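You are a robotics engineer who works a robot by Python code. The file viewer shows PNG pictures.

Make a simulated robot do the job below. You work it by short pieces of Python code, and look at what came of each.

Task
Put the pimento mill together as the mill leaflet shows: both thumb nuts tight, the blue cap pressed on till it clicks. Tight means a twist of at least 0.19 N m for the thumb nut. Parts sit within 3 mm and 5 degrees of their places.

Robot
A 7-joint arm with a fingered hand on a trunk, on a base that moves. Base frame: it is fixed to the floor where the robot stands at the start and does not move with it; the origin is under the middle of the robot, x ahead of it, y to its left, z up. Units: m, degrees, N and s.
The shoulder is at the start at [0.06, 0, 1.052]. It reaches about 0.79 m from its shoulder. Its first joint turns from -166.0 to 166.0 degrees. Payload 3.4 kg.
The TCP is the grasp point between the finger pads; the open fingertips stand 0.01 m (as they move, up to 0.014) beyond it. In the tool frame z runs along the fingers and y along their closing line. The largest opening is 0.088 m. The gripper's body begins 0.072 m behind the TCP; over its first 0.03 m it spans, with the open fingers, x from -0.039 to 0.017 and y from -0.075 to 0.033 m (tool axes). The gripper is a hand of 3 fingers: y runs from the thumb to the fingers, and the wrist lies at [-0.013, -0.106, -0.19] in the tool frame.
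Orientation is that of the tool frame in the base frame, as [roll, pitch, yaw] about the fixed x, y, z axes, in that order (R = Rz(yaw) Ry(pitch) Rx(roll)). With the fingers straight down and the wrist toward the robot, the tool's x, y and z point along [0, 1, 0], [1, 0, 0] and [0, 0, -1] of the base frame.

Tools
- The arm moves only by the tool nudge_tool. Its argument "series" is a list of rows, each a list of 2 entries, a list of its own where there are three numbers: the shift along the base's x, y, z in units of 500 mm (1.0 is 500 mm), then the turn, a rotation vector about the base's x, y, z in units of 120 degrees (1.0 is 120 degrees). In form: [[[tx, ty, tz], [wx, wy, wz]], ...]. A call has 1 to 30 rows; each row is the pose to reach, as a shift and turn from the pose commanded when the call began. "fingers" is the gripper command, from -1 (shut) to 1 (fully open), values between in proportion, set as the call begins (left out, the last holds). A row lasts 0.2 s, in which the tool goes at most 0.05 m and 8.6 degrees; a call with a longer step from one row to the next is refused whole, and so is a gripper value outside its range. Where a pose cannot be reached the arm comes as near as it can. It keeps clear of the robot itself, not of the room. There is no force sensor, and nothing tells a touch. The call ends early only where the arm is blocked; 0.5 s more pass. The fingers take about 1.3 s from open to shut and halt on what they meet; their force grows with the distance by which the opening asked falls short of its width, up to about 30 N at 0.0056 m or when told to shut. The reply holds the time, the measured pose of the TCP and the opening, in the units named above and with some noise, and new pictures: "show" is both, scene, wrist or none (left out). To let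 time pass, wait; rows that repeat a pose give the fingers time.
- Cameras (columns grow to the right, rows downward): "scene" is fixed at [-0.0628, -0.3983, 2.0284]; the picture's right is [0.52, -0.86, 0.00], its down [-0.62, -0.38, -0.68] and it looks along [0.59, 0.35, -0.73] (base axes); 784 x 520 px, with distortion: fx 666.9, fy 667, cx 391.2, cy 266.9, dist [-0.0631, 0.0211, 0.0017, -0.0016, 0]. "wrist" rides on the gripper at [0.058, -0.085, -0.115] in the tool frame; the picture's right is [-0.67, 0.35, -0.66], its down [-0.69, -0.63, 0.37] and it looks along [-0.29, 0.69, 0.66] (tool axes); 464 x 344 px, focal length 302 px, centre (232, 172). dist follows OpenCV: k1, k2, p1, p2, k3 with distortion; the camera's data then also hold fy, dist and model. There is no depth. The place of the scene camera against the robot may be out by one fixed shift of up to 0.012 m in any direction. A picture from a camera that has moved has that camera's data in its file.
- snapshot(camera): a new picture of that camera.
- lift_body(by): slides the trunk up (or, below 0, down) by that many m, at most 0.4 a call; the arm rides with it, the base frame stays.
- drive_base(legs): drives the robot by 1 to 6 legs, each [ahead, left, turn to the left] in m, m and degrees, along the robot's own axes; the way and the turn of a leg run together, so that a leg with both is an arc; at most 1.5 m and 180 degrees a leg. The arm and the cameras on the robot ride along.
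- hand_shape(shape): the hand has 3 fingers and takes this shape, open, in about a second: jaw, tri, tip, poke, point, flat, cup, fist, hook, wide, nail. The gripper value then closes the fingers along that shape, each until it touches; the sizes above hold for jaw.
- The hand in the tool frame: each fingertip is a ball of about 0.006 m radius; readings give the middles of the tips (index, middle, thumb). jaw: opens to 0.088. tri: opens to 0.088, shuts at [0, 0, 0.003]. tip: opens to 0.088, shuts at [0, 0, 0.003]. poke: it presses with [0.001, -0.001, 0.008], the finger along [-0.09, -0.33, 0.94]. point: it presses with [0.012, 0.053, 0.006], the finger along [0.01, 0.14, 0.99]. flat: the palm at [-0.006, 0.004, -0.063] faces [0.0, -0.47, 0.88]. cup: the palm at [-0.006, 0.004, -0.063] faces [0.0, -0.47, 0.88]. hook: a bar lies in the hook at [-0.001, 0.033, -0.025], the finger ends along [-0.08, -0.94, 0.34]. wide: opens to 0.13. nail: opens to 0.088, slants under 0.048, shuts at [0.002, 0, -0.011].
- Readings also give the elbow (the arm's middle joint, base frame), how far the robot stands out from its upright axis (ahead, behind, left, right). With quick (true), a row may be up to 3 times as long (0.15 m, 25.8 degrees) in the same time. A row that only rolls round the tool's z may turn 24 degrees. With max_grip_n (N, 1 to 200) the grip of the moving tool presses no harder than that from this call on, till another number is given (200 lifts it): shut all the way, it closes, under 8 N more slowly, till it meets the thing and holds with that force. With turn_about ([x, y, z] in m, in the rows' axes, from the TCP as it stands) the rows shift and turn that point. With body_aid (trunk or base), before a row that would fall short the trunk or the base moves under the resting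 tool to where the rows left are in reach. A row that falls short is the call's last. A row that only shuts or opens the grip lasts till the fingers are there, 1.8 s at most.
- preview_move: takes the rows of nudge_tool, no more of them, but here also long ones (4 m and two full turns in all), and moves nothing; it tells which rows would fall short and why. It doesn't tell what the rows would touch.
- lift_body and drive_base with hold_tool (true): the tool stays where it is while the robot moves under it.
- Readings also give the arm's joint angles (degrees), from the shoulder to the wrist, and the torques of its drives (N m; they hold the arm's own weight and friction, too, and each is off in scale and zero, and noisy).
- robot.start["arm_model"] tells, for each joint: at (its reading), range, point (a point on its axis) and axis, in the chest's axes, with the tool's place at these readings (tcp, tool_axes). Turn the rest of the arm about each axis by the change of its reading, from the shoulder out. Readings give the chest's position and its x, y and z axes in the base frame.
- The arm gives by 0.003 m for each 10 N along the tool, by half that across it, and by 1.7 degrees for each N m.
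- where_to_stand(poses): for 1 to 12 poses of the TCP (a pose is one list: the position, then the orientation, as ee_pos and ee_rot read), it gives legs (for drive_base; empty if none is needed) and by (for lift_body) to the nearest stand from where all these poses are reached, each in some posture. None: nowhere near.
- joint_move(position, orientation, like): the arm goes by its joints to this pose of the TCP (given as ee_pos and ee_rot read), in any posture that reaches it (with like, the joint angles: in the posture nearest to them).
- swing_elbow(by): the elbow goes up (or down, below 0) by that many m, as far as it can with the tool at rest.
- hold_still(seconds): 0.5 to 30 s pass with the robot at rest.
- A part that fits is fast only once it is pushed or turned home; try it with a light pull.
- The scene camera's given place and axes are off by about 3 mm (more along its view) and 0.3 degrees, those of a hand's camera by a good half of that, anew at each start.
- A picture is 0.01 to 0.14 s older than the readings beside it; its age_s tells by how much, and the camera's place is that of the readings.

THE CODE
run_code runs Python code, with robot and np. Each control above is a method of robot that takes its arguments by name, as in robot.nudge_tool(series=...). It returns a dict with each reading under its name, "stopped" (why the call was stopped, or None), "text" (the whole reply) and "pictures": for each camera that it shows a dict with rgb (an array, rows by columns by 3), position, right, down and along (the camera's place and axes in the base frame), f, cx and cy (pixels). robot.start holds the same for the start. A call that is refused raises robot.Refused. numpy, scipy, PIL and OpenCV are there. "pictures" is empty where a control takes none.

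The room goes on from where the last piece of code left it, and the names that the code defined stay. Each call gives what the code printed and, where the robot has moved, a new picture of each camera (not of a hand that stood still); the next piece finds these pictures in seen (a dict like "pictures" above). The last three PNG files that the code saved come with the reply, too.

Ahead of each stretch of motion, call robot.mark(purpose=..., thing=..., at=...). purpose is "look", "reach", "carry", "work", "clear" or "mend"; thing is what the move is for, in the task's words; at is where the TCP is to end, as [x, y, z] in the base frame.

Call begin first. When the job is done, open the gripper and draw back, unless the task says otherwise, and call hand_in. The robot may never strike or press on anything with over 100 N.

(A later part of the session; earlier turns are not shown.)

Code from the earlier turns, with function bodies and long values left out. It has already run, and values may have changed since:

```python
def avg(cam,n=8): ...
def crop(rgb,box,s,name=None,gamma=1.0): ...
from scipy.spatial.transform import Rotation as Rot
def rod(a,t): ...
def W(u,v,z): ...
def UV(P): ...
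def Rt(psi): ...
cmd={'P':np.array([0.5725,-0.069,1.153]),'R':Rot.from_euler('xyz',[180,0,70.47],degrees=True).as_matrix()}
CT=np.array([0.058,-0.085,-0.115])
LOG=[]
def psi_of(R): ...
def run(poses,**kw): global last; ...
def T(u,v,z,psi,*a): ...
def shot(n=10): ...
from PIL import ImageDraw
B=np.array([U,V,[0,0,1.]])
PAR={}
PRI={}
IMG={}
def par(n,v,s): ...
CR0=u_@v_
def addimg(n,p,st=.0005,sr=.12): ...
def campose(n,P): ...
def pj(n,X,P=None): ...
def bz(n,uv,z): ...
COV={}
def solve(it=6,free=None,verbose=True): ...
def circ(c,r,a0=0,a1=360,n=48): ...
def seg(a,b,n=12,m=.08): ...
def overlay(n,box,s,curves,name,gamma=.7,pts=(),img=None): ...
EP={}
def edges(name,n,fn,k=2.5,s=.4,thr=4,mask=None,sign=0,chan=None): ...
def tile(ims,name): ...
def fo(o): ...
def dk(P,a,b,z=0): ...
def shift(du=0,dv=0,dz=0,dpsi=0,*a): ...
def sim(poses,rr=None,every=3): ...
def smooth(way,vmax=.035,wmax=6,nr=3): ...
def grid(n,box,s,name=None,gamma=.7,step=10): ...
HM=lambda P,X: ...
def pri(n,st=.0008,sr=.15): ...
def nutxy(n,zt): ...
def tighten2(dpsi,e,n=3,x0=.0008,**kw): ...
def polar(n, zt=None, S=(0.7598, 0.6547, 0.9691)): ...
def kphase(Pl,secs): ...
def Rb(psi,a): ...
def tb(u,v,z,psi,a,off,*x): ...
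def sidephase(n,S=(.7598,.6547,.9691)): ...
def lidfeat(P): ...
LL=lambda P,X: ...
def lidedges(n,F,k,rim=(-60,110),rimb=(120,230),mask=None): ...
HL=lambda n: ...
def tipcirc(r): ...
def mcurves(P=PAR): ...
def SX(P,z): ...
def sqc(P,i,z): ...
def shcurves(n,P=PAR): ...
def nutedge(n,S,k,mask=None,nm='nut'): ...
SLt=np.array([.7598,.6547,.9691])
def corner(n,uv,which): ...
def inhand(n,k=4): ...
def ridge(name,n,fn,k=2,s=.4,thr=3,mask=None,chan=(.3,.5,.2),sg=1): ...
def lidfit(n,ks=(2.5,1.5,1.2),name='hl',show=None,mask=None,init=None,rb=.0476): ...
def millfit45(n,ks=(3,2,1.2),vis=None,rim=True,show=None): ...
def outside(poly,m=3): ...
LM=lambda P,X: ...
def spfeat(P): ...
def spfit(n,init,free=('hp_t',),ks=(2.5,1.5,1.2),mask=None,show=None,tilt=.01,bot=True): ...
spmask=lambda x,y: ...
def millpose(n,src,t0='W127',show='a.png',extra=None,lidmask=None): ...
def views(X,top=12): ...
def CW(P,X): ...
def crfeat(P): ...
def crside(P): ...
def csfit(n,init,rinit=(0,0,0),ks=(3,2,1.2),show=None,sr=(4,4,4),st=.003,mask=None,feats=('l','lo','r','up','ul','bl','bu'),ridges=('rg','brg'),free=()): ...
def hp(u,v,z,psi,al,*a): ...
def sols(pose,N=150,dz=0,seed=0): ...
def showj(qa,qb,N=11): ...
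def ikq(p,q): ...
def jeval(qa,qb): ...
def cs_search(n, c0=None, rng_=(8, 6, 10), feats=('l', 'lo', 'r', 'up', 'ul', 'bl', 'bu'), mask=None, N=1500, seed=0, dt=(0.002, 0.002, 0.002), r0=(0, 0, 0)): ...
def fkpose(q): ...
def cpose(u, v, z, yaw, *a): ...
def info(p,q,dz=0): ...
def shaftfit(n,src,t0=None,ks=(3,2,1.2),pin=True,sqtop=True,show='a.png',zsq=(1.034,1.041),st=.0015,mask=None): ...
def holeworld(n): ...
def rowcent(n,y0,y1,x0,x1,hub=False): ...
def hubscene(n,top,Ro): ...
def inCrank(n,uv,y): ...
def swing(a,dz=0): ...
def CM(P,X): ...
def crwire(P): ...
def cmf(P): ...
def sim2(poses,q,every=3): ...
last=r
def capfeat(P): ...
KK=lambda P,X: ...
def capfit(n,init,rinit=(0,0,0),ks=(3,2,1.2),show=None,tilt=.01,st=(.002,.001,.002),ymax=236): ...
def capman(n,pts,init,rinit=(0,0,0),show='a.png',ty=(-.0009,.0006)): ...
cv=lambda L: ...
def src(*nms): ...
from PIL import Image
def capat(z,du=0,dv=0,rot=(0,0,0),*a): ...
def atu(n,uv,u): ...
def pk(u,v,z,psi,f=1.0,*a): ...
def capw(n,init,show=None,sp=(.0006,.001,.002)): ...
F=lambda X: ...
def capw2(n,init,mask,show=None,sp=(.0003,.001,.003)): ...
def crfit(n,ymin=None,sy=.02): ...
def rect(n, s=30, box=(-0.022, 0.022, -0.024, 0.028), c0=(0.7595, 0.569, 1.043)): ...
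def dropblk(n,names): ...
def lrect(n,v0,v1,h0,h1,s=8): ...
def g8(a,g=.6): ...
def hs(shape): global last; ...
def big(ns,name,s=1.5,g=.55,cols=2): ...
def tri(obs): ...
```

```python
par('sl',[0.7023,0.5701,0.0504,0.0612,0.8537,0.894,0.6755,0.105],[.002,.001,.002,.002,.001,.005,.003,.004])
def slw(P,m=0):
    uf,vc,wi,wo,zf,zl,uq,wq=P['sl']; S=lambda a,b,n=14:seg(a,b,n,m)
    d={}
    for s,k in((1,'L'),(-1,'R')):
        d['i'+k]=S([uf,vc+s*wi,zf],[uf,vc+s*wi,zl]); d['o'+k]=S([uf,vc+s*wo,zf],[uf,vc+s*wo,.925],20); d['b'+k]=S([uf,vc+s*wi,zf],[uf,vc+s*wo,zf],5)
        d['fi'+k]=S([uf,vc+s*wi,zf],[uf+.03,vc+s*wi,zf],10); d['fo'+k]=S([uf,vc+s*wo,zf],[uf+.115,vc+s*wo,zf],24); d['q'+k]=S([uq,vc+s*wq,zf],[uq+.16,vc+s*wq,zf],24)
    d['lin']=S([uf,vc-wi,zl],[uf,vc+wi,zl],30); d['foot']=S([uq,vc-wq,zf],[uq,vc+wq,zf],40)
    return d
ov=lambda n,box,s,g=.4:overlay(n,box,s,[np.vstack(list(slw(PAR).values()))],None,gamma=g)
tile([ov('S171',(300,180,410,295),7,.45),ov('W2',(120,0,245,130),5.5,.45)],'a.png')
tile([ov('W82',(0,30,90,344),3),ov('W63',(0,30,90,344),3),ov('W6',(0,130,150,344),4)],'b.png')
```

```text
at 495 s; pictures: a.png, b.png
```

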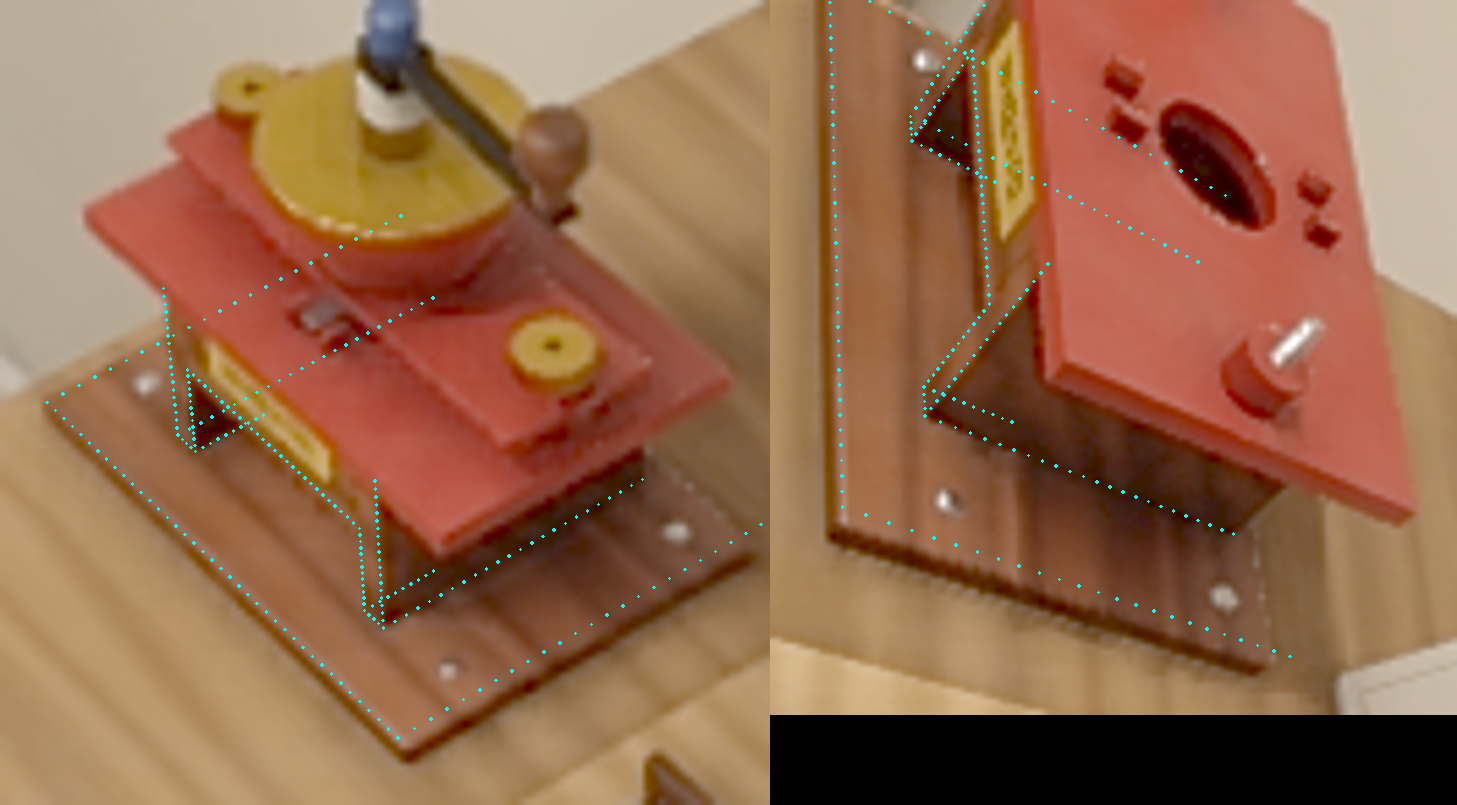

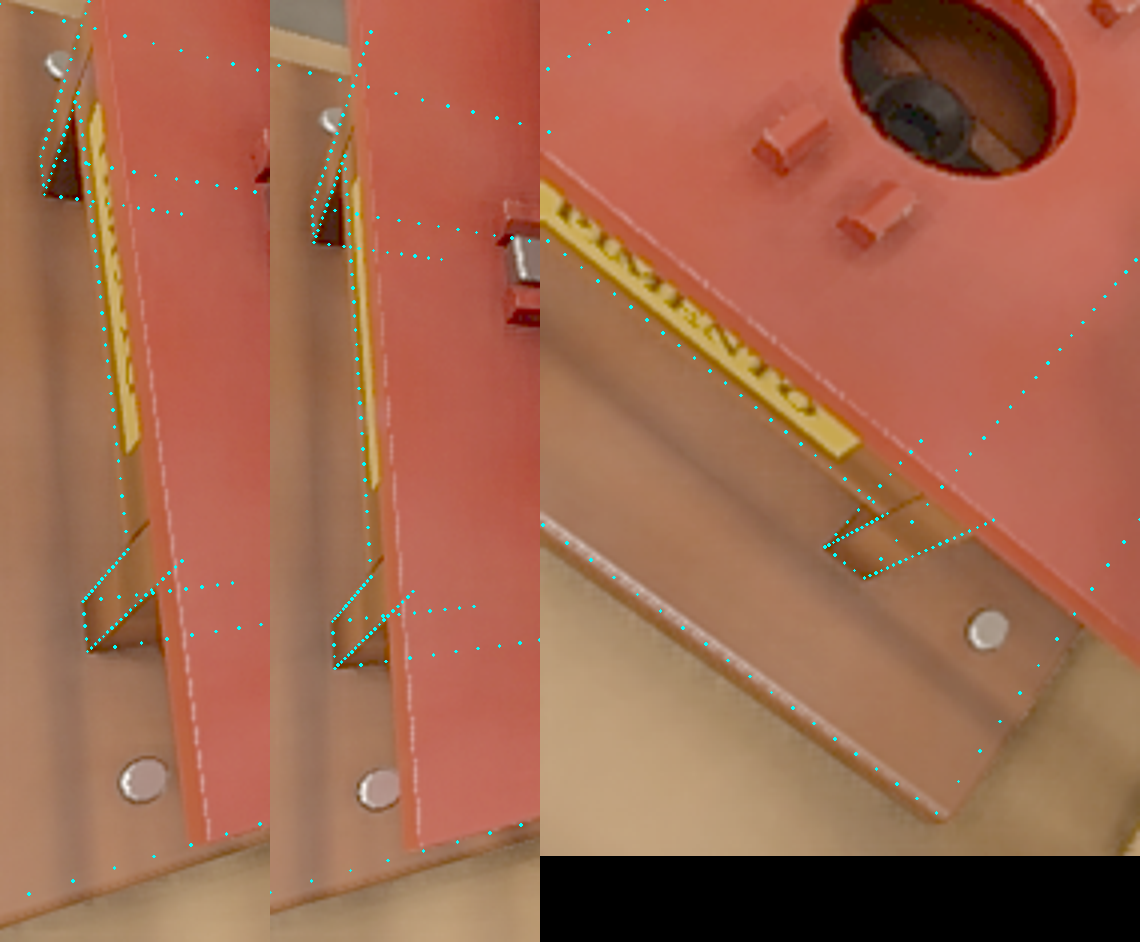

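```python
# drawer frame: origin at the panel's inner face, bottom, centre; x toward the back of the drawer, z up
par('dw',[0.7150,0.3215,0.850,np.pi],[.003,.002,.0004,.02])
par('dd',[0.102,0.0475,0.0367,0.004,0.008,0.056,0.042,0.008],[.003,.002,.002,.001,.003,.002,.002,.003])
def DW(P,X):
    u,v,z,y=P['dw']; return np.atleast_2d(X)@rod([0,0,1],y).T+[u,v,z]
def drw(P,m=0,n=16):
    L,w,h,t,pt,pw,ph,f=P['dd']; S=lambda a,b,k=n:seg(a,b,k,m); d={}
    for s,k in((1,'a'),(-1,'b')):
        d['to'+k]=S([0,s*w,h],[L,s*w,h]); d['ti'+k]=S([f,s*(w-t),h],[L-t,s*(w-t),h]); d['bo'+k]=S([0,s*w,0],[L,s*w,0]); d['ve'+k]=S([L,s*w,0],[L,s*w,h],8)
        d['pv'+k]=S([0,s*pw,0],[0,s*pw,ph],8); d['pf'+k]=S([-pt,s*pw,0],[-pt,s*pw,ph],8); d['ps'+k]=S([0,s*pw,ph],[-pt,s*pw,ph],4)
    d['bt']=S([L,-w,h],[L,w,h]); d['bb']=S([L,-w,0],[L,w,0]); d['bi']=S([L-t,-w+t,h],[L-t,w-t,h]); d['pti']=S([0,-pw,ph],[0,pw,ph]); d['pto']=S([-pt,-pw,ph],[-pt,pw,ph]); d['fi']=S([f,-w+t,h],[f,w-t,h])
    return d
def ovd(n,s,g=.45,pad=15):
    X=DW(PAR,np.vstack(list(drw(PAR).values()))); uv=pj(n,X); H,Wd=IMG[n]['rgb'].shape[:2]
    box=(int(max(0,uv[:,0].min()-pad)),int(max(0,uv[:,1].min()-pad)),int(min(Wd,uv[:,0].max()+pad)),int(min(H,uv[:,1].max()+pad)))
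    return overlay(n,box,s,[X],None,gamma=g)
tile([ovd('W3',4.2),ovd('W2',5)],'a.png'); tile([ovd('W134',4),ovd('S171',6)],'b.png'); tile([ovd('W5',4)],'c.png')
```

```text
at 495 s; pictures: a.png, b.png, c.png
```

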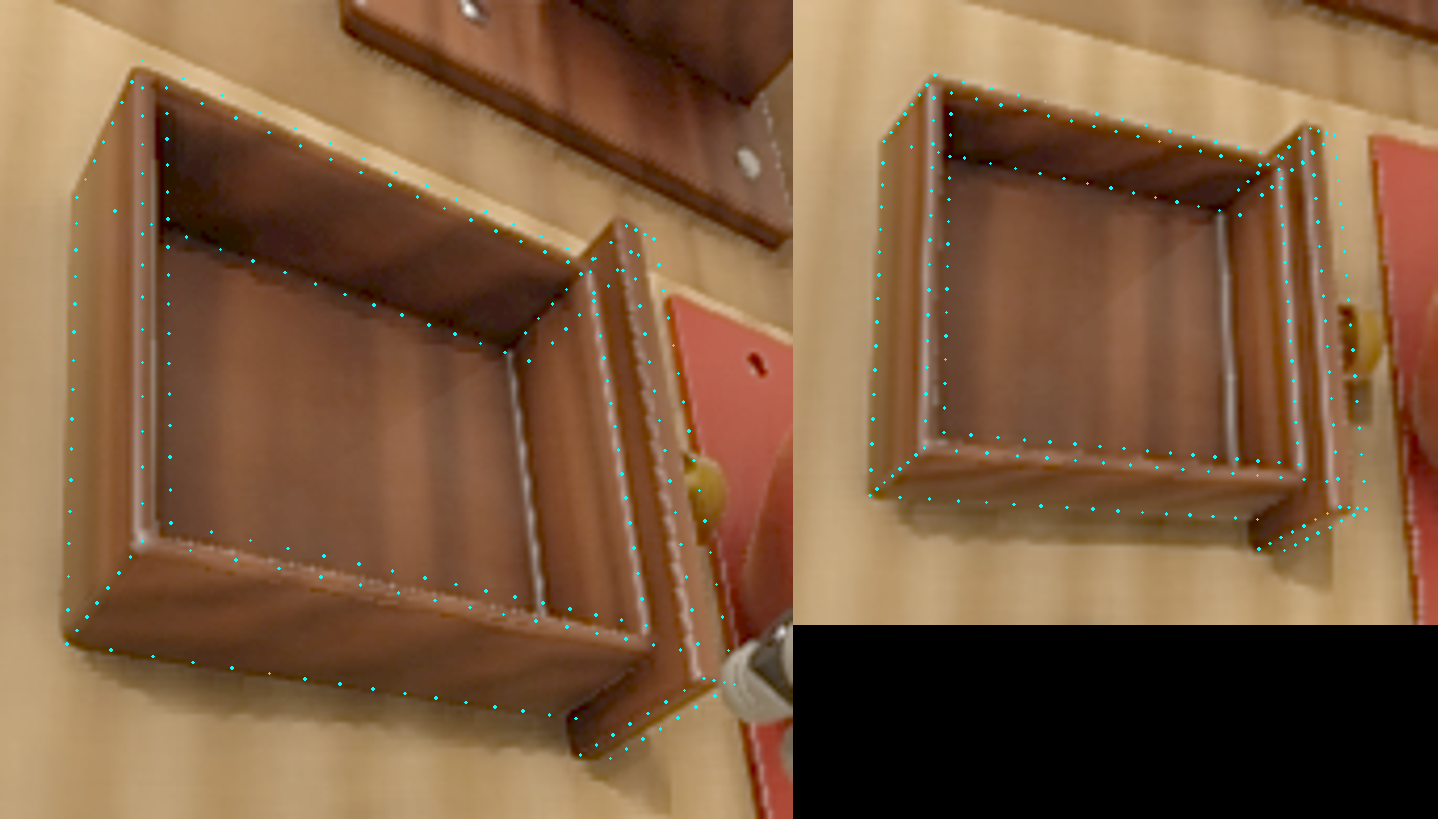

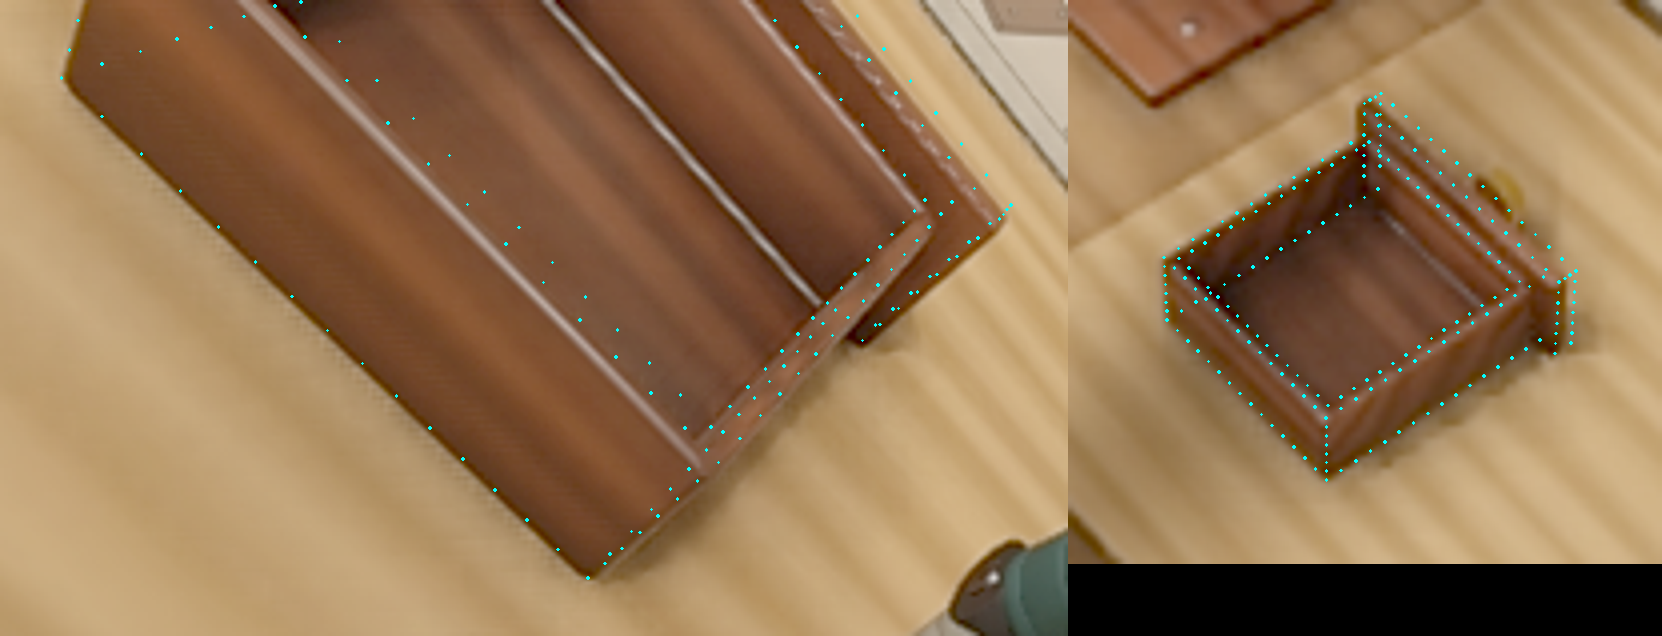

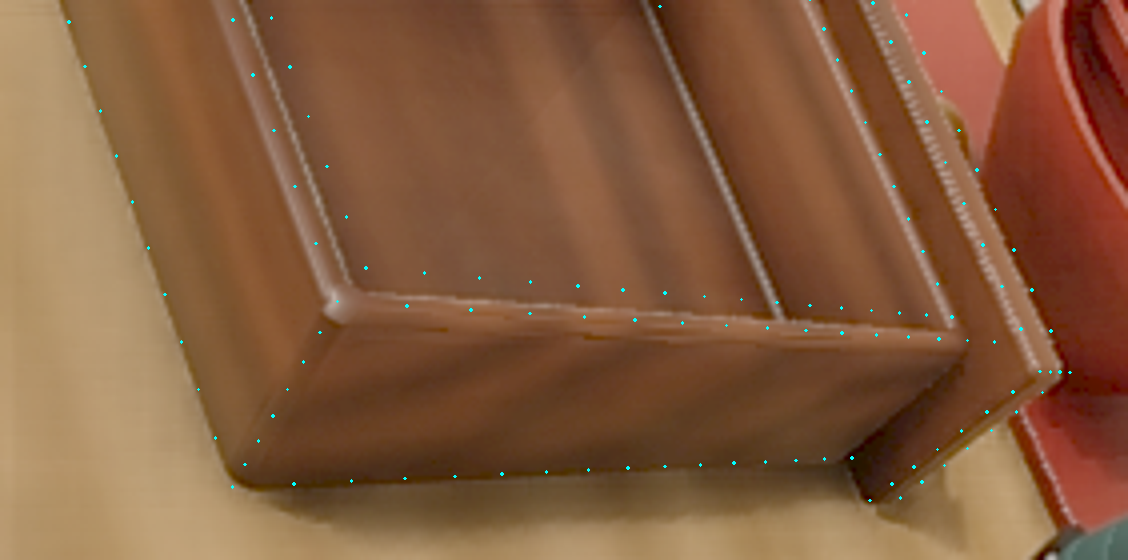

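```python
PAR['dd'][:]=[0.101,0.048,0.035,0.003,0.006,0.056,0.042,0.007]; PAR['dw'][0]=.7135; PRI['dd']=(PAR['dd'].copy(),PRI['dd'][1])
print(UV(B.T@DW(PAR,[0,.048,0])[0]))
def dfit(spec,ks=(3,2,1.2),free=('dw','dd')):
    for k in ks:
        for n,es in spec.items():
            for e in es: edges('d'+e,n,lambda P,e=e:DW(P,drw(P,.1)[e]),k=k if n[0]=='W' else min(k,1.5),s=.5,thr=3)
        solve(2,free=list(free),verbose=k==ks[-1])
    print(PAR['dw'][:3].round(4),np.degrees(PAR['dw'][3]).round(2),(PAR['dd']*1000).round(1),(COV['dd']*1000).round(1))
dfit({'W3':['boa','bb','tob','veb','pto','pfa','pvb','tia','bi'],'W2':['boa','bb','tob','veb','pto','pfa','pvb','tia','bi'],'W134':['bb','veb','pto','pfa','bi','tia'],'W5':['boa','bb','pfa','tia','bi'],'S171':['boa','bb','tob','veb','pto','pfa','pvb']})
tile([ovd('W3',4.2),ovd('W2',5)],'a.png'); tile([ovd('W134',4),ovd('S171',6)],'b.png'); tile([ovd('W5',4)],'c.png')
print('knob',tri([('W3',(229.5,117.5)),('W2',(186,179.5)),('S171',(419,303))]))
```

```text
[0.7135 0.2735 0.85  ]
rms 0.74 430
[0.7146 0.3217 0.8497] 180.0 [102.2  48.3  34.3   3.7   4.   57.7  42.5   7. ] [0.3 0.1 0.2 0.1 0.4 0.2 0.3 3. ]
knob (array([0.7348, 0.3149, 0.8873]), [[-0.2, 0.6], [0.1, 0.8], [-1.1, -1.3]])
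at 495 s; pictures: a.png, b.png, c.png
```

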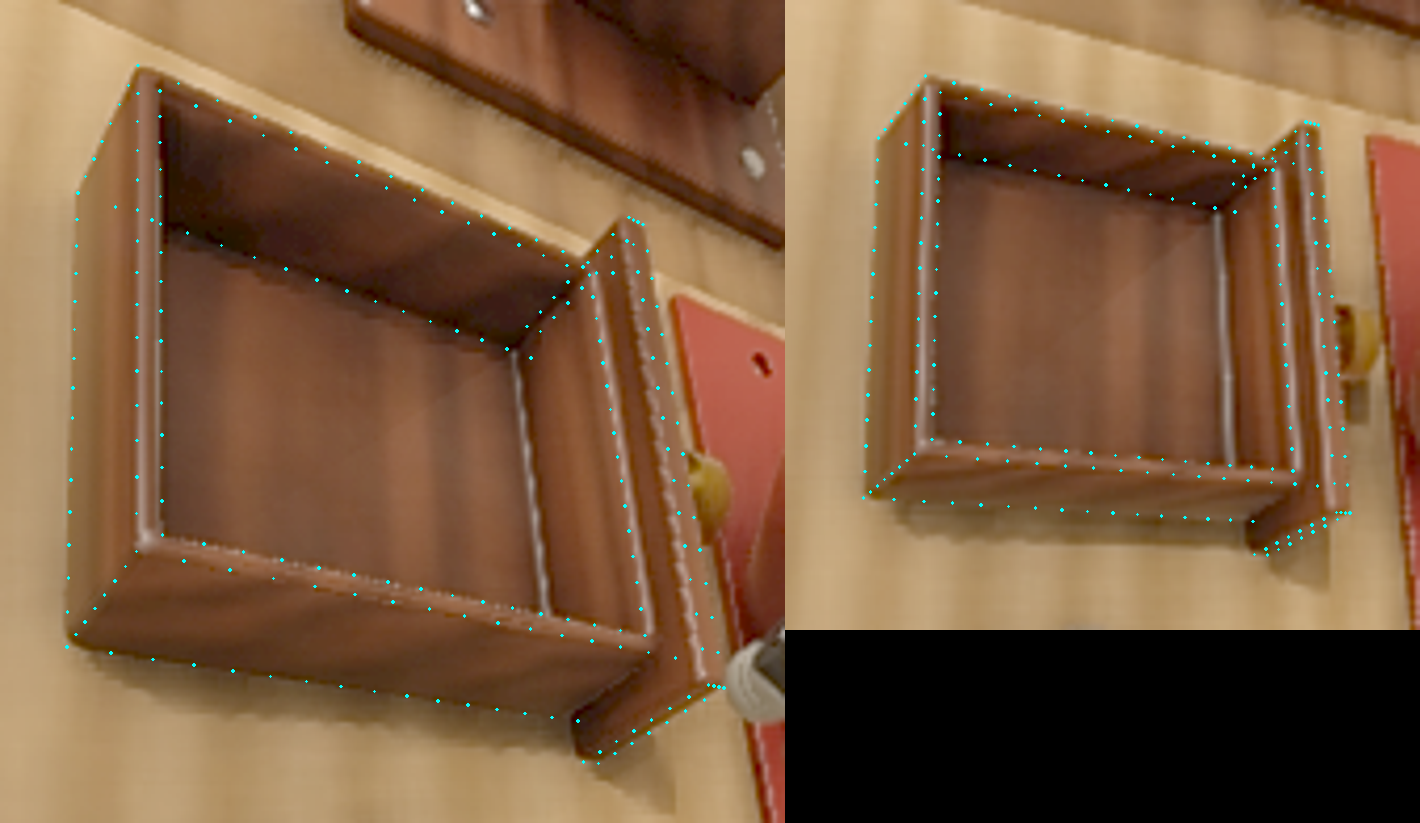

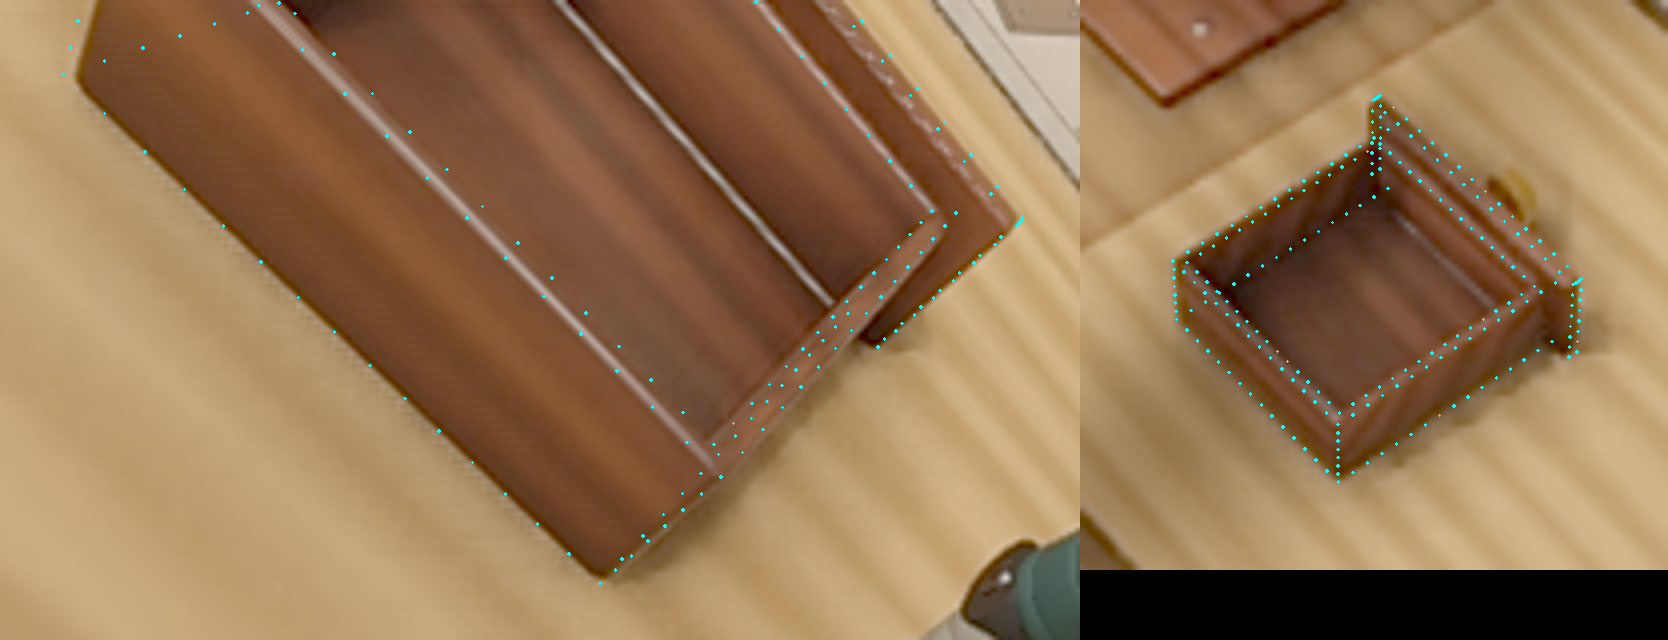

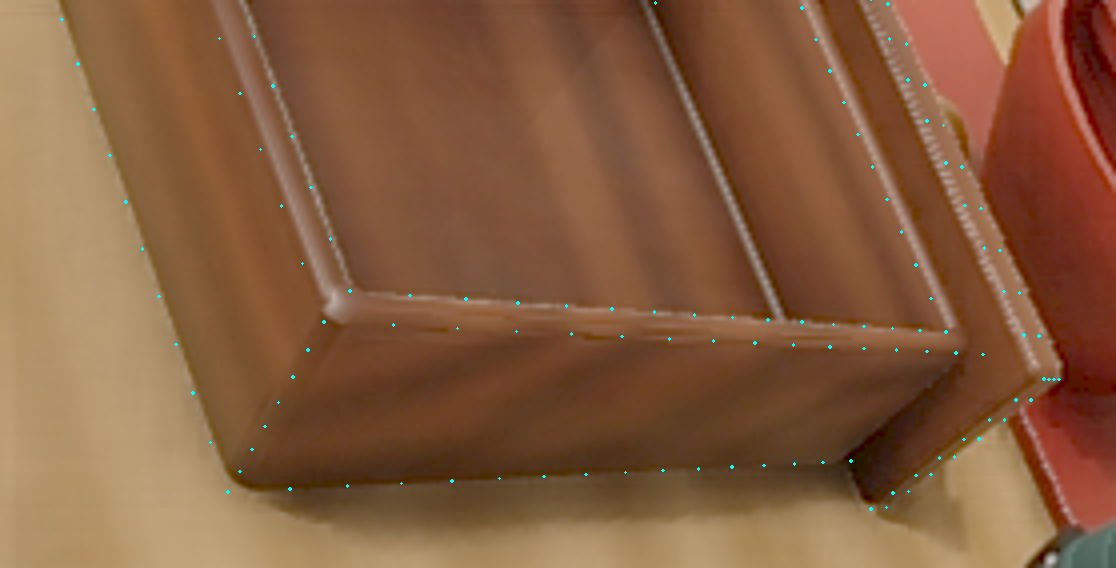

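```python
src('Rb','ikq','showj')
print(last['trunk travel left (down, up)'],last['chest position'])
for i,l in enumerate(LOG):
    r=l['r']
    if r.get('shape')=='wide': print(i,r['opening'],r['fingertips'])
def Rd(psi,th): return Rt(psi)@Rot.from_euler('y',th,degrees=True).as_matrix()
print(B@Rd(-90,20),B@Rd(90,20))
```

```text
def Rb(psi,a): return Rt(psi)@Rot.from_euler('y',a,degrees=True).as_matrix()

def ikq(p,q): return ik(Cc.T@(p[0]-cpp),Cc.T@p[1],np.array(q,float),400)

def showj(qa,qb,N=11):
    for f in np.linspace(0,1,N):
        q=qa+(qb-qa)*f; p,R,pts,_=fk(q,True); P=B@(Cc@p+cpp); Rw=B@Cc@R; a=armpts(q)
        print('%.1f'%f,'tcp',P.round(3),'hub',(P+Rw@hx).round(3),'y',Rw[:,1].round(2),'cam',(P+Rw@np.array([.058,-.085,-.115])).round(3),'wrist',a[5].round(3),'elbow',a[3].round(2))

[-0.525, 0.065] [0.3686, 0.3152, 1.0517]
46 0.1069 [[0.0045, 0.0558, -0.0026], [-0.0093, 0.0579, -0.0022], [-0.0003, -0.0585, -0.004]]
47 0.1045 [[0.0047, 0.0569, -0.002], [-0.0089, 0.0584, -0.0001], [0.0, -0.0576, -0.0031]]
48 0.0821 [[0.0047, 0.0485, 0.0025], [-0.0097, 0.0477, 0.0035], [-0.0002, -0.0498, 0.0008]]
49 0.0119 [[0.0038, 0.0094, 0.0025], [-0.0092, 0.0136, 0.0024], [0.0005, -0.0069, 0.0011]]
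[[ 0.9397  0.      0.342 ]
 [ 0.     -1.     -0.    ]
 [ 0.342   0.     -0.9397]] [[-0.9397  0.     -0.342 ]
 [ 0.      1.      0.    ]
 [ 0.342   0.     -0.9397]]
at 495 s; pictures: none, as the robot has not moved
```

```python
def hb(u,v,z,psi,a,*x): return (W(u,v,z),Rb(psi,a))+x
def simway(way,q,start,every=3,vmax=.035,wmax=7):
    global cmd
    keep=dict(cmd); cmd['P'],cmd['R']=start[0].copy(),start[1].copy()
    ps=smooth(way,vmax,wmax); cmd.update(keep)
    rr_=dict(LOG[-1]['r']); rr_['joint angles']=list(q); return sim(ps,rr_,every),ps
qa=np.array(LOG[-1]['r']['joint angles'])
print('to the look pose'); q1,_=simway([T(.7616,.5689,1.10,45),T(.79,.49,1.125,85)],qa,(cmd['P'],cmd['R']))
print('to the drawer'); q2,_=simway([hb(.775,.38,1.10,90,8),hb(.72,.322,.98,90,20),hb(.693,.322,.872,90,20)],q1,T(.79,.49,1.125,85))
print('carry'); q3,_=simway([hb(.693,.322,.90,90,20),hb(.70,.30,.92,45,20),hb(.70,.30,.92,0,20),hb(.69,.31,.92,-45,20),hb(.65,.34,.915,-85,20),hb(.60,.42,.90,-90,20),hb(.595,.57,.88,-90,20),hb(.68,.57,.876,-90,20)],q2,hb(.693,.322,.872,90,20),2)
```

```text
to the look pose
2 [ 22.  15.  36.  86.  15.  52. -42.] True elbow [0.396 0.404 1.297] wrist [0.7   0.478 1.287]
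5 [ 25.  27.  39.  68.  16.  71. -63.] True elbow [0.441 0.378 1.271] wrist [0.749 0.422 1.304]
8 [ 21.  41.  39.  45.  11.  91. -75.] True elbow [0.489 0.37  1.23 ] wrist [0.79  0.386 1.314]
9 [ 20.  43.  39.  42.  11.  93. -75.] True elbow [0.494 0.372 1.225] wrist [0.793 0.383 1.315]
to the drawer
2 [ 23.  48.  38.  35.  10. 102. -79.] True elbow [0.505 0.358 1.207] wrist [0.802 0.335 1.303]
4 [ 21.  60.  37.  15.   6. 115. -83.] False elbow [0.534 0.353 1.158] wrist [0.811 0.276 1.279]
5 [ 29.  55.  38.  32.   7. 111. -86.] True elbow [0.514 0.328 1.179] wrist [0.81  0.259 1.253]
8 [ 38.  55.  35.  52.   6. 104. -93.] True elbow [0.495 0.295 1.18 ] wrist [0.798 0.22  1.159]
11 [ 42.  56.  33.  67.   3.  90. -99.] True elbow [0.487 0.277 1.173] wrist [0.775 0.216 1.068]
13 [  43.   58.   33.   69.    3.   87. -101.] True elbow [0.488 0.273 1.168] wrist [0.77  0.216 1.046]
carry
1 [  43.   56.   33.   69.    3.   89. -100.] True elbow [0.484 0.275 1.176] wrist [0.77  0.216 1.064]
3 [ 47.  51.  33.  74.   9.  84. -94.] True elbow [0.466 0.27  1.193] wrist [0.748 0.197 1.079]
5 [ 52.  47.  33.  80.  14.  77. -88.] True elbow [0.447 0.267 1.209] wrist [0.721 0.181 1.085]
7 [ 56.  42.  33.  87.  20.  68. -82.] True elbow [0.427 0.269 1.227] wrist [0.692 0.172 1.091]
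9 [ 60.  36.  33.  95.  27.  59. -78.] True elbow [0.409 0.276 1.245] wrist [0.663 0.175 1.094]
11 [ 63.  30.  33. 104.  34.  49. -74.] True elbow [0.391 0.29  1.262] wrist [0.634 0.187 1.094]
13 [ 65.  24.  34. 113.  43.  38. -70.] True elbow [0.376 0.307 1.278] wrist [0.608 0.207 1.094]
15 [ 67.  19.  36. 121.  52.  28. -67.] True elbow [0.365 0.327 1.29 ] wrist [0.588 0.231 1.094]
17 [ 68.  13.  40. 128.  64.  18. -65.] True elbow [0.354 0.351 1.3  ] wrist [0.572 0.263 1.094]
19 [ 69.   8.  45. 134.  80.   8. -66.] True elbow [0.347 0.373 1.307] wrist [0.563 0.296 1.094]
21 [ 56.   3.  38. 137.  62.  -3. -31.] True elbow [0.344 0.397 1.31 ] wrist [0.56  0.331 1.094]
23 [ 49.   0.  38. 141.  90. -16. -41.] True elbow [0.338 0.413 1.312] wrist [0.556 0.372 1.092]
25 [ 45.  -0.  42. 141. 102. -29. -36.] True elbow [0.337 0.419 1.312] wrist [0.557 0.408 1.091]
27 [ 40.   2.  47. 141. 112. -43. -27.] True elbow [0.344 0.418 1.311] wrist [0.56  0.448 1.087]
29 [ 33.   2.  54. 144. 119. -51. -17.] True elbow [0.341 0.428 1.312] wrist [0.532 0.507 1.077]
31 [ 23.  13.  59. 139. 120. -64.  -4.] True elbow [0.385 0.417 1.302] wrist [0.522 0.573 1.068]
33 [  9.  28.  58. 129. 118. -77.   6.] True elbow [0.443 0.428 1.274] wrist [0.519 0.641 1.059]
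35 [  1.  37.  54. 118. 115. -82.   5.] True elbow [0.477 0.444 1.248] wrist [0.552 0.676 1.052]
37 [  1.  42.  50. 109. 111. -83.  -1.] True elbow [0.493 0.444 1.232] wrist [0.597 0.676 1.05 ]
38 [  1.  42.  50. 108. 110. -83.  -1.] True elbow [0.495 0.444 1.229] wrist [0.603 0.676 1.05 ]
at 495 s; pictures: none, as the robot has not moved
```

```python
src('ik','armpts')
A=15
print('to the drawer'); q2,_=simway([hb(.765,.40,1.115,90,5),hb(.715,.325,.98,90,A),hb(.693,.322,.872,90,A)],q1,T(.79,.49,1.125,85))
way=[hb(.693,.322,.895,90,A),hb(.72,.29,.905,45,A),hb(.745,.27,.905,0,A),hb(.745,.27,.905,-45,A),hb(.70,.30,.90,-85,A),hb(.655,.375,.895,-90,A),hb(.60,.44,.89,-90,A),hb(.595,.57,.885,-90,A),hb(.68,.57,.876,-90,A)]
print('carry'); q3,_=simway(way,q2,hb(.693,.322,.872,90,A),2)
```

```text
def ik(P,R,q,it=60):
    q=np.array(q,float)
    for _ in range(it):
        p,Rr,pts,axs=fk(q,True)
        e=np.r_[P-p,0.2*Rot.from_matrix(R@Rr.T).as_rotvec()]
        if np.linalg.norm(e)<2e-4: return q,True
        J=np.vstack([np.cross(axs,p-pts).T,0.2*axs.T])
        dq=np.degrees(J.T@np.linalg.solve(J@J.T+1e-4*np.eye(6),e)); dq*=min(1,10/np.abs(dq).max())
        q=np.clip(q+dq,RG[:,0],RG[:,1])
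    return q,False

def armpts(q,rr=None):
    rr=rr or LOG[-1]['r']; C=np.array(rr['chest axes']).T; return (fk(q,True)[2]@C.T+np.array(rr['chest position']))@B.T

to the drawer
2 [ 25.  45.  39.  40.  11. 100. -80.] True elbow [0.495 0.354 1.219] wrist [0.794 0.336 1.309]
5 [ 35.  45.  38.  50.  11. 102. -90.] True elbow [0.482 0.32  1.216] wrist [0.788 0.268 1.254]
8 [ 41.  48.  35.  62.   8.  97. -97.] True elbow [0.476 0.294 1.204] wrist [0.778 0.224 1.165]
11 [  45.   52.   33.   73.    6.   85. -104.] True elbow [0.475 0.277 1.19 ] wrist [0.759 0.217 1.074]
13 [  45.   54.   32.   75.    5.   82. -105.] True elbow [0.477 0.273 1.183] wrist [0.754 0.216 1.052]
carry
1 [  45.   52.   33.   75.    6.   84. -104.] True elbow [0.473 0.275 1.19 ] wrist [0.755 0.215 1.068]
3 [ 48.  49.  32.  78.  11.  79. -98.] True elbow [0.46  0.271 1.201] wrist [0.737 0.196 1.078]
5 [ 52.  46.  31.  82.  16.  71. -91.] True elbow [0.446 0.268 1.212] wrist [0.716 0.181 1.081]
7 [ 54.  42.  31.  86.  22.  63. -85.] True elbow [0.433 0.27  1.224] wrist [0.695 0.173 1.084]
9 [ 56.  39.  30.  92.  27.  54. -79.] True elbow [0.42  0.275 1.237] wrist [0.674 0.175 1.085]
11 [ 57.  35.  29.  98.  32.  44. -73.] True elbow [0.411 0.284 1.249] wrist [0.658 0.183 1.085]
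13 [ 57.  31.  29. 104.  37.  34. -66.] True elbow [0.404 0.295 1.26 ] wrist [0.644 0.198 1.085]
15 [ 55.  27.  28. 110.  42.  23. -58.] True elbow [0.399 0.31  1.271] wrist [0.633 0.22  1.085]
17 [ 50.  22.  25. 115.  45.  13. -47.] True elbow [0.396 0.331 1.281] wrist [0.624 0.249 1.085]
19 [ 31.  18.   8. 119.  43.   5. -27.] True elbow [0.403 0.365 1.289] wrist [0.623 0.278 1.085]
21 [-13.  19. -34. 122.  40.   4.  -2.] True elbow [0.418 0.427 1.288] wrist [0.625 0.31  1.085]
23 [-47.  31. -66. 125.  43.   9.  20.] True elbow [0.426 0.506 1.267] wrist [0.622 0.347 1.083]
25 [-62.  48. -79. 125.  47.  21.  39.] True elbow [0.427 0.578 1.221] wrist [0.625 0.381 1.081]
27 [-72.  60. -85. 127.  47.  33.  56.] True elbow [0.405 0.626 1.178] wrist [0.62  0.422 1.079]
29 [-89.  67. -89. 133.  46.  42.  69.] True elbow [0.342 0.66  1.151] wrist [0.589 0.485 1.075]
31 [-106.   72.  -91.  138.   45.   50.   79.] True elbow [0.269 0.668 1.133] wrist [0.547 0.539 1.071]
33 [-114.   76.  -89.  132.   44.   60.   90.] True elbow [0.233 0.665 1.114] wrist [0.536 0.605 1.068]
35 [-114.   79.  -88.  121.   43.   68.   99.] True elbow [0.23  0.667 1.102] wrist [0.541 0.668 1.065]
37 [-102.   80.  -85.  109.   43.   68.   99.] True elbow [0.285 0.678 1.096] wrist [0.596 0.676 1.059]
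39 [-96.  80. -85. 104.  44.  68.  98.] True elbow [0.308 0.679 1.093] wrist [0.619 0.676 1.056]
at 495 s; pictures: none, as the robot has not moved
```

```python
for i,l in enumerate(LOG):
    p=psi_of(l['R'])
    if p<-45 and i%2==0: print(i,UV(l['P']).round(3),round(p),np.round(l['r']['joint angles']),UV(l['r']['elbow']).round(2))
def pjpose(p,X):
    t,R=B@p[0],B@p[1]; c=t+R@CT; Y=(np.atleast_2d(X)-c)@(CR0@R.T).T; return np.c_[302*Y[:,0]/Y[:,2]+232,302*Y[:,1]/Y[:,2]+172].round()
KX=np.array([[.7595,.485,1.06],[.7595,.57,1.05],[.7597,.6547,.969],[.7597,.4853,.969],[.698,.466,.9356],[.698,.674,.9356]])
for p in [T(.79,.49,1.125,85),T(.785,.50,1.11,75),T(.785,.47,1.11,80),T(.775,.50,1.11,65)]: print(pjpose(p,KX).tolist())
```

```text
6 [0.761 0.57  0.963] -58 [  4.  40.  49.  86. -66.  84. 117.] [0.49 0.43 1.24]
8 [0.762 0.567 0.951] -58 [  4.  41.  48.  86. -67.  82. 118.] [0.49 0.43 1.23]
10 [0.762 0.569 0.946] -58 [  3.  41.  48.  86. -67.  82. 118.] [0.49 0.44 1.23]
36 [0.758 0.565 0.988] -45 [ 62. 101.  74. 137. -22. -70.   2.] [0.45 0.21 1.  ]
38 [0.758 0.565 0.981] -45 [ 62. 101.  73. 137. -23. -70.   3.] [0.45 0.21 0.99]
86 [0.759 0.485 0.969] -62 [-13.  24.  10.  95. -46.  66. 105.] [0.44 0.46 1.28]
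88 [0.759 0.486 0.971] -68 [-18.  26.   5.  92. -43.  69. 108.] [0.44 0.46 1.27]
90 [0.759 0.485 0.971] -68 [-16.  26.   8.  91. -44.  70. 109.] [0.44 0.46 1.27]
92 [0.759 0.485 0.97 ] -68 [-15.  26.   8.  92. -44.  70. 109.] [0.44 0.46 1.27]
94 [0.759 0.485 0.969] -68 [-15.  26.   8.  91. -44.  70. 109.] [0.44 0.46 1.27]
96 [0.759 0.485 0.97 ] -68 [-16.  26.   7.  91. -43.  70. 108.] [0.44 0.46 1.27]
98 [0.76  0.485 0.969] -68 [-16.  26.   7.  91. -44.  70. 109.] [0.44 0.46 1.27]
100 [0.76  0.485 0.968] -68 [-16.  26.   7.  92. -44.  70. 109.] [0.44 0.46 1.27]
102 [0.759 0.486 0.968] -68 [-14.  26.   9.  92. -44.  70. 109.] [0.44 0.46 1.27]
104 [0.76  0.486 0.969] -68 [-13.  26.  11.  92. -46.  70. 110.] [0.44 0.46 1.27]
106 [0.76  0.485 0.968] -68 [-13.  26.  10.  92. -45.  70. 110.] [0.44 0.46 1.27]
108 [0.76  0.485 0.967] -68 [-13.  26.  11.  92. -45.  70. 110.] [0.44 0.46 1.27]
110 [0.76  0.485 0.967] -68 [-12.  26.  12.  92. -45.  70. 110.] [0.44 0.45 1.27]
112 [0.76  0.485 0.966] -68 [-12.  26.  11.  92. -46.  70. 110.] [0.44 0.46 1.27]
184 [0.728 0.521 1.079] -177 [ -54.   42.  -21.  121.   65. -114.   -9.] [0.42 0.57 1.23]
186 [0.726 0.522 1.058] -177 [-84.  65. -51. 120.  90. -89.  -1.] [0.35 0.66 1.14]
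188 [0.726 0.521 1.042] -177 [-83.  67. -49. 118.  92. -90.   0.] [0.36 0.66 1.13]
190 [0.756 0.51  1.039] -145 [-77.  77. -56. 126.  68. -90.  43.] [0.39 0.66 1.09]
[[111.0, 233.0], [165.0, 149.0], [162.0, 132.0], [67.0, 259.0], [-34.0, 246.0], [115.0, 101.0]]
[[120.0, 256.0], [159.0, 148.0], [146.0, 122.0], [70.0, 278.0], [-46.0, 282.0], [89.0, 92.0]]
[[142.0, 207.0], [180.0, 125.0], [167.0, 111.0], [91.0, 239.0], [-11.0, 232.0], [117.0, 82.0]]
[[139.0, 269.0], [155.0, 150.0], [131.0, 116.0], [85.0, 287.0], [-31.0, 309.0], [65.0, 90.0]]
at 495 s; pictures: none, as the robot has not moved
```

```python
robot.mark(purpose='clear',thing='blue cap',at=[float(x) for x in W(.785,.50,1.11)])
r=run([shift(0,0,0.0003)],fingers=fo(.03))
r=run(smooth([shift(0,0,.02,0,.012),T(.762,.562,1.094,47)],vmax=.015,wmax=5,nr=2))
addimg('W177',shot(10)); pri('W177')
r=run(smooth([T(.772,.54,1.11,60),T(.785,.50,1.112,76)],vmax=.025,wmax=6,nr=2),fingers=fo(.06))
addimg('W178',shot(10)); pri('W178'); addimg('S178',avg('scene',12))
big(['W177','W178'],'a.png',1.5)
grid('W178',(60,110,220,300),5.2,'b.png',.5)
```

```text
t 496.6 cmd [0.7616 0.5689 1.0563] psi 45.0 err mm [-1.   0.3  1. ] deg [0.14 0.   0.2 ] open 0.0295 
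   q [21.7, 15.0, 36.5, 93.4, 15.8, 44.0, -42.2] tau [0.14, -7.86, 1.26, -4.9, 0.24, -0.34, 0.03] chest z 1.0516
t 498.2 cmd [0.762 0.562 1.094] psi 47.0 err mm [-0.6  1.3  1. ] deg [ 0.21 -0.06 -0.3 ] open 0.0297 
   q [22.4, 14.2, 36.4, 87.3, 16.0, 51.4, -42.6] tau [0.21, -7.45, 1.13, -4.97, 0.3, -0.38, 0.08] chest z 1.0516
t 500.0 cmd [0.785 0.5   1.112] psi 76.0 err mm [-3.2  2.1 -0.1] deg [-0.32 -0.02  0.1 ] open 0.059 
   q [25.0, 33.9, 38.6, 58.9, 14.1, 80.0, -70.9] tau [0.42, -10.53, 1.77, -4.16, 0.35, -0.11, 0.05] chest z 1.0516
at 500 s; pictures: scene, wrist, a.png, b.png
```

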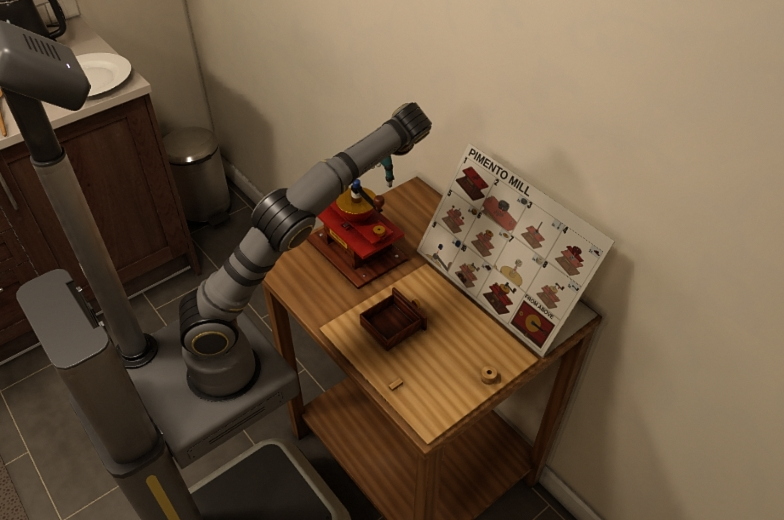

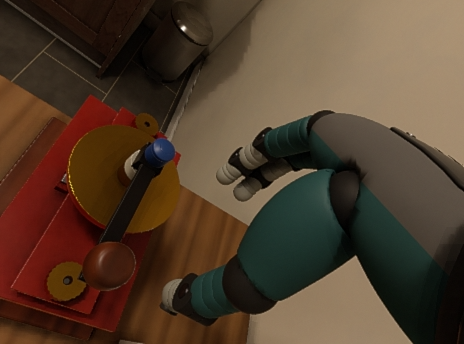

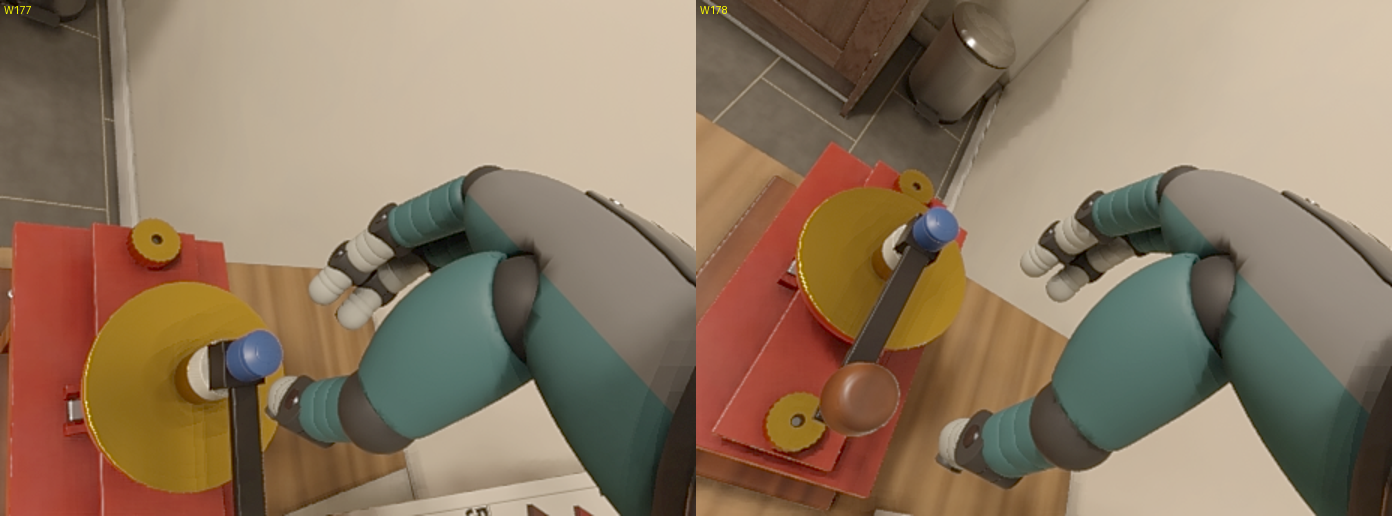

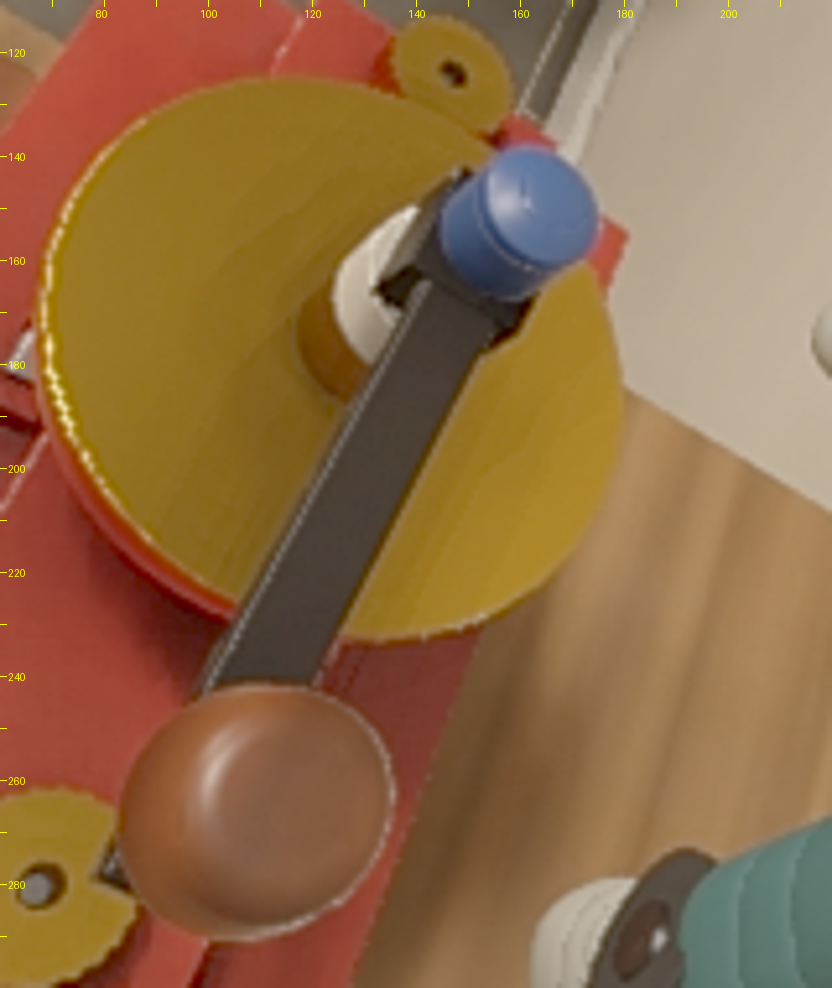

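```python
par('t_tmp',[-.002,.0011,-.0015],1); par('r_tmp',np.radians([.2,-.6,-.4]),1)
millpose('W177m','W177',t0='tmp',show=None,extra=lambda x,y:(x<135 or y<215) and x<190)
n='W178m'; addimg(n,dict(IMG['W178'])); par('t_'+n,[-.0035,.002,-.002],.0015); par('r_'+n,np.radians([-.2,-.5,0]),np.radians(.25))
SR=np.array([.7596,.4853,SLt[2]]); print(SLt)
kn=lambda x,y:(x-109)**2+(y-266)**2>31**2
for k in(4,2.5,1.5):
    edges('lrim',n,lambda P:LM(P,lidfeat(P)['rim'](-60,120,40)),k=k,mask=lambda x,y:not(145<x<180 and 130<y<168))
    ridge('lrimb',n,lambda P:LM(P,circ([0,0,-P['ld'][3]],.0476,150,215,14)),k=k)
    edges('mL',n,lambda P:seg(dk(P,-1,1),dk(P,-.35,1),12),k=k)
    ridge('mF',n,lambda P:seg(dk(P,-.996,-1),dk(P,-.996,0),20),k=k,thr=1.5)
    edges('mF2',n,lambda P:seg(dk(P,-1,.5),dk(P,-1,1),10),k=k)
    edges('mB',n,lambda P:seg(dk(P,1,-1),dk(P,1,-.3),16),k=k,mask=kn)
    ridge('mpF',n,lambda P:HM(P,seg([-.0295,-.098,0],[-.0295,-.045,0],12)),k=k,thr=1.5,s=.7)
    for nm,c in(('L',SLt),('R',SR)):
        edges('nuth'+nm,n,lambda P,c=c:circ(c,.0032,n=14),k=min(k,2.5),mask=kn); edges('nutt'+nm,n,lambda P,c=c:circ(c,.0132,n=36),k=min(k,2.5),mask=lambda x,y:kn(x,y) and not(130<y<150 or (x>77 and 268<y<286)),s=.6)
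    solve(2,free=['t_'+n,'r_'+n])
print((PAR['t_'+n]*1000).round(2),(COV['t_'+n]*1000).round(2),np.degrees(PAR['r_'+n]).round(2))
overlay(n,(0,80,220,344),3.7,[LM(PAR,lidfeat(PAR)[k]()) for k in('rim','hub')]+[circ(SLt,.0132),circ(SR,.0132)]+[np.vstack([seg(dk(PAR,a,b),dk(PAR,c,d),30,0) for a,b,c,d in((-1,-1,-1,1),(-1,1,1,1),(1,1,1,-1),(1,-1,-1,-1))])],'a.png',pts=np.vstack([v for k,v in EP.items() if k[1]==n]))
print(views(np.array([.572,.175,.885]),20))
```

```text
rms 0.8 152
W177m t [-3.88  1.27 -2.04] [0.2  0.17 0.31] r [ 0.2  -1.29 -0.47]
rms 0.65 145
W177m t [-3.8   1.35 -1.99] [0.2  0.17 0.31] r [ 0.16 -1.18 -0.54]
[0.7598 0.6547 0.9691]
rms 0.84 177
rms 0.77 176
rms 0.73 176
[-3.7   1.28 -2.13] [0.22 0.21 0.28] [-0.06 -0.91 -0.  ]
[(0.101, 'W91', [100, 240]), (0.139, 'W160', [133, 52]), (0.14, 'W159', [128, 52]), (0.161, 'W142', [279, 304]), (0.161, 'W143', [279, 304]), (0.165, 'W158', [103, 86]), (0.176, 'W140', [325, 303]), (0.339, 'W2', [44, 303]), (0.395, 'W1', [31, 254]), (0.566, 'W0', [51, 17])]
at 500 s; pictures: a.png
```

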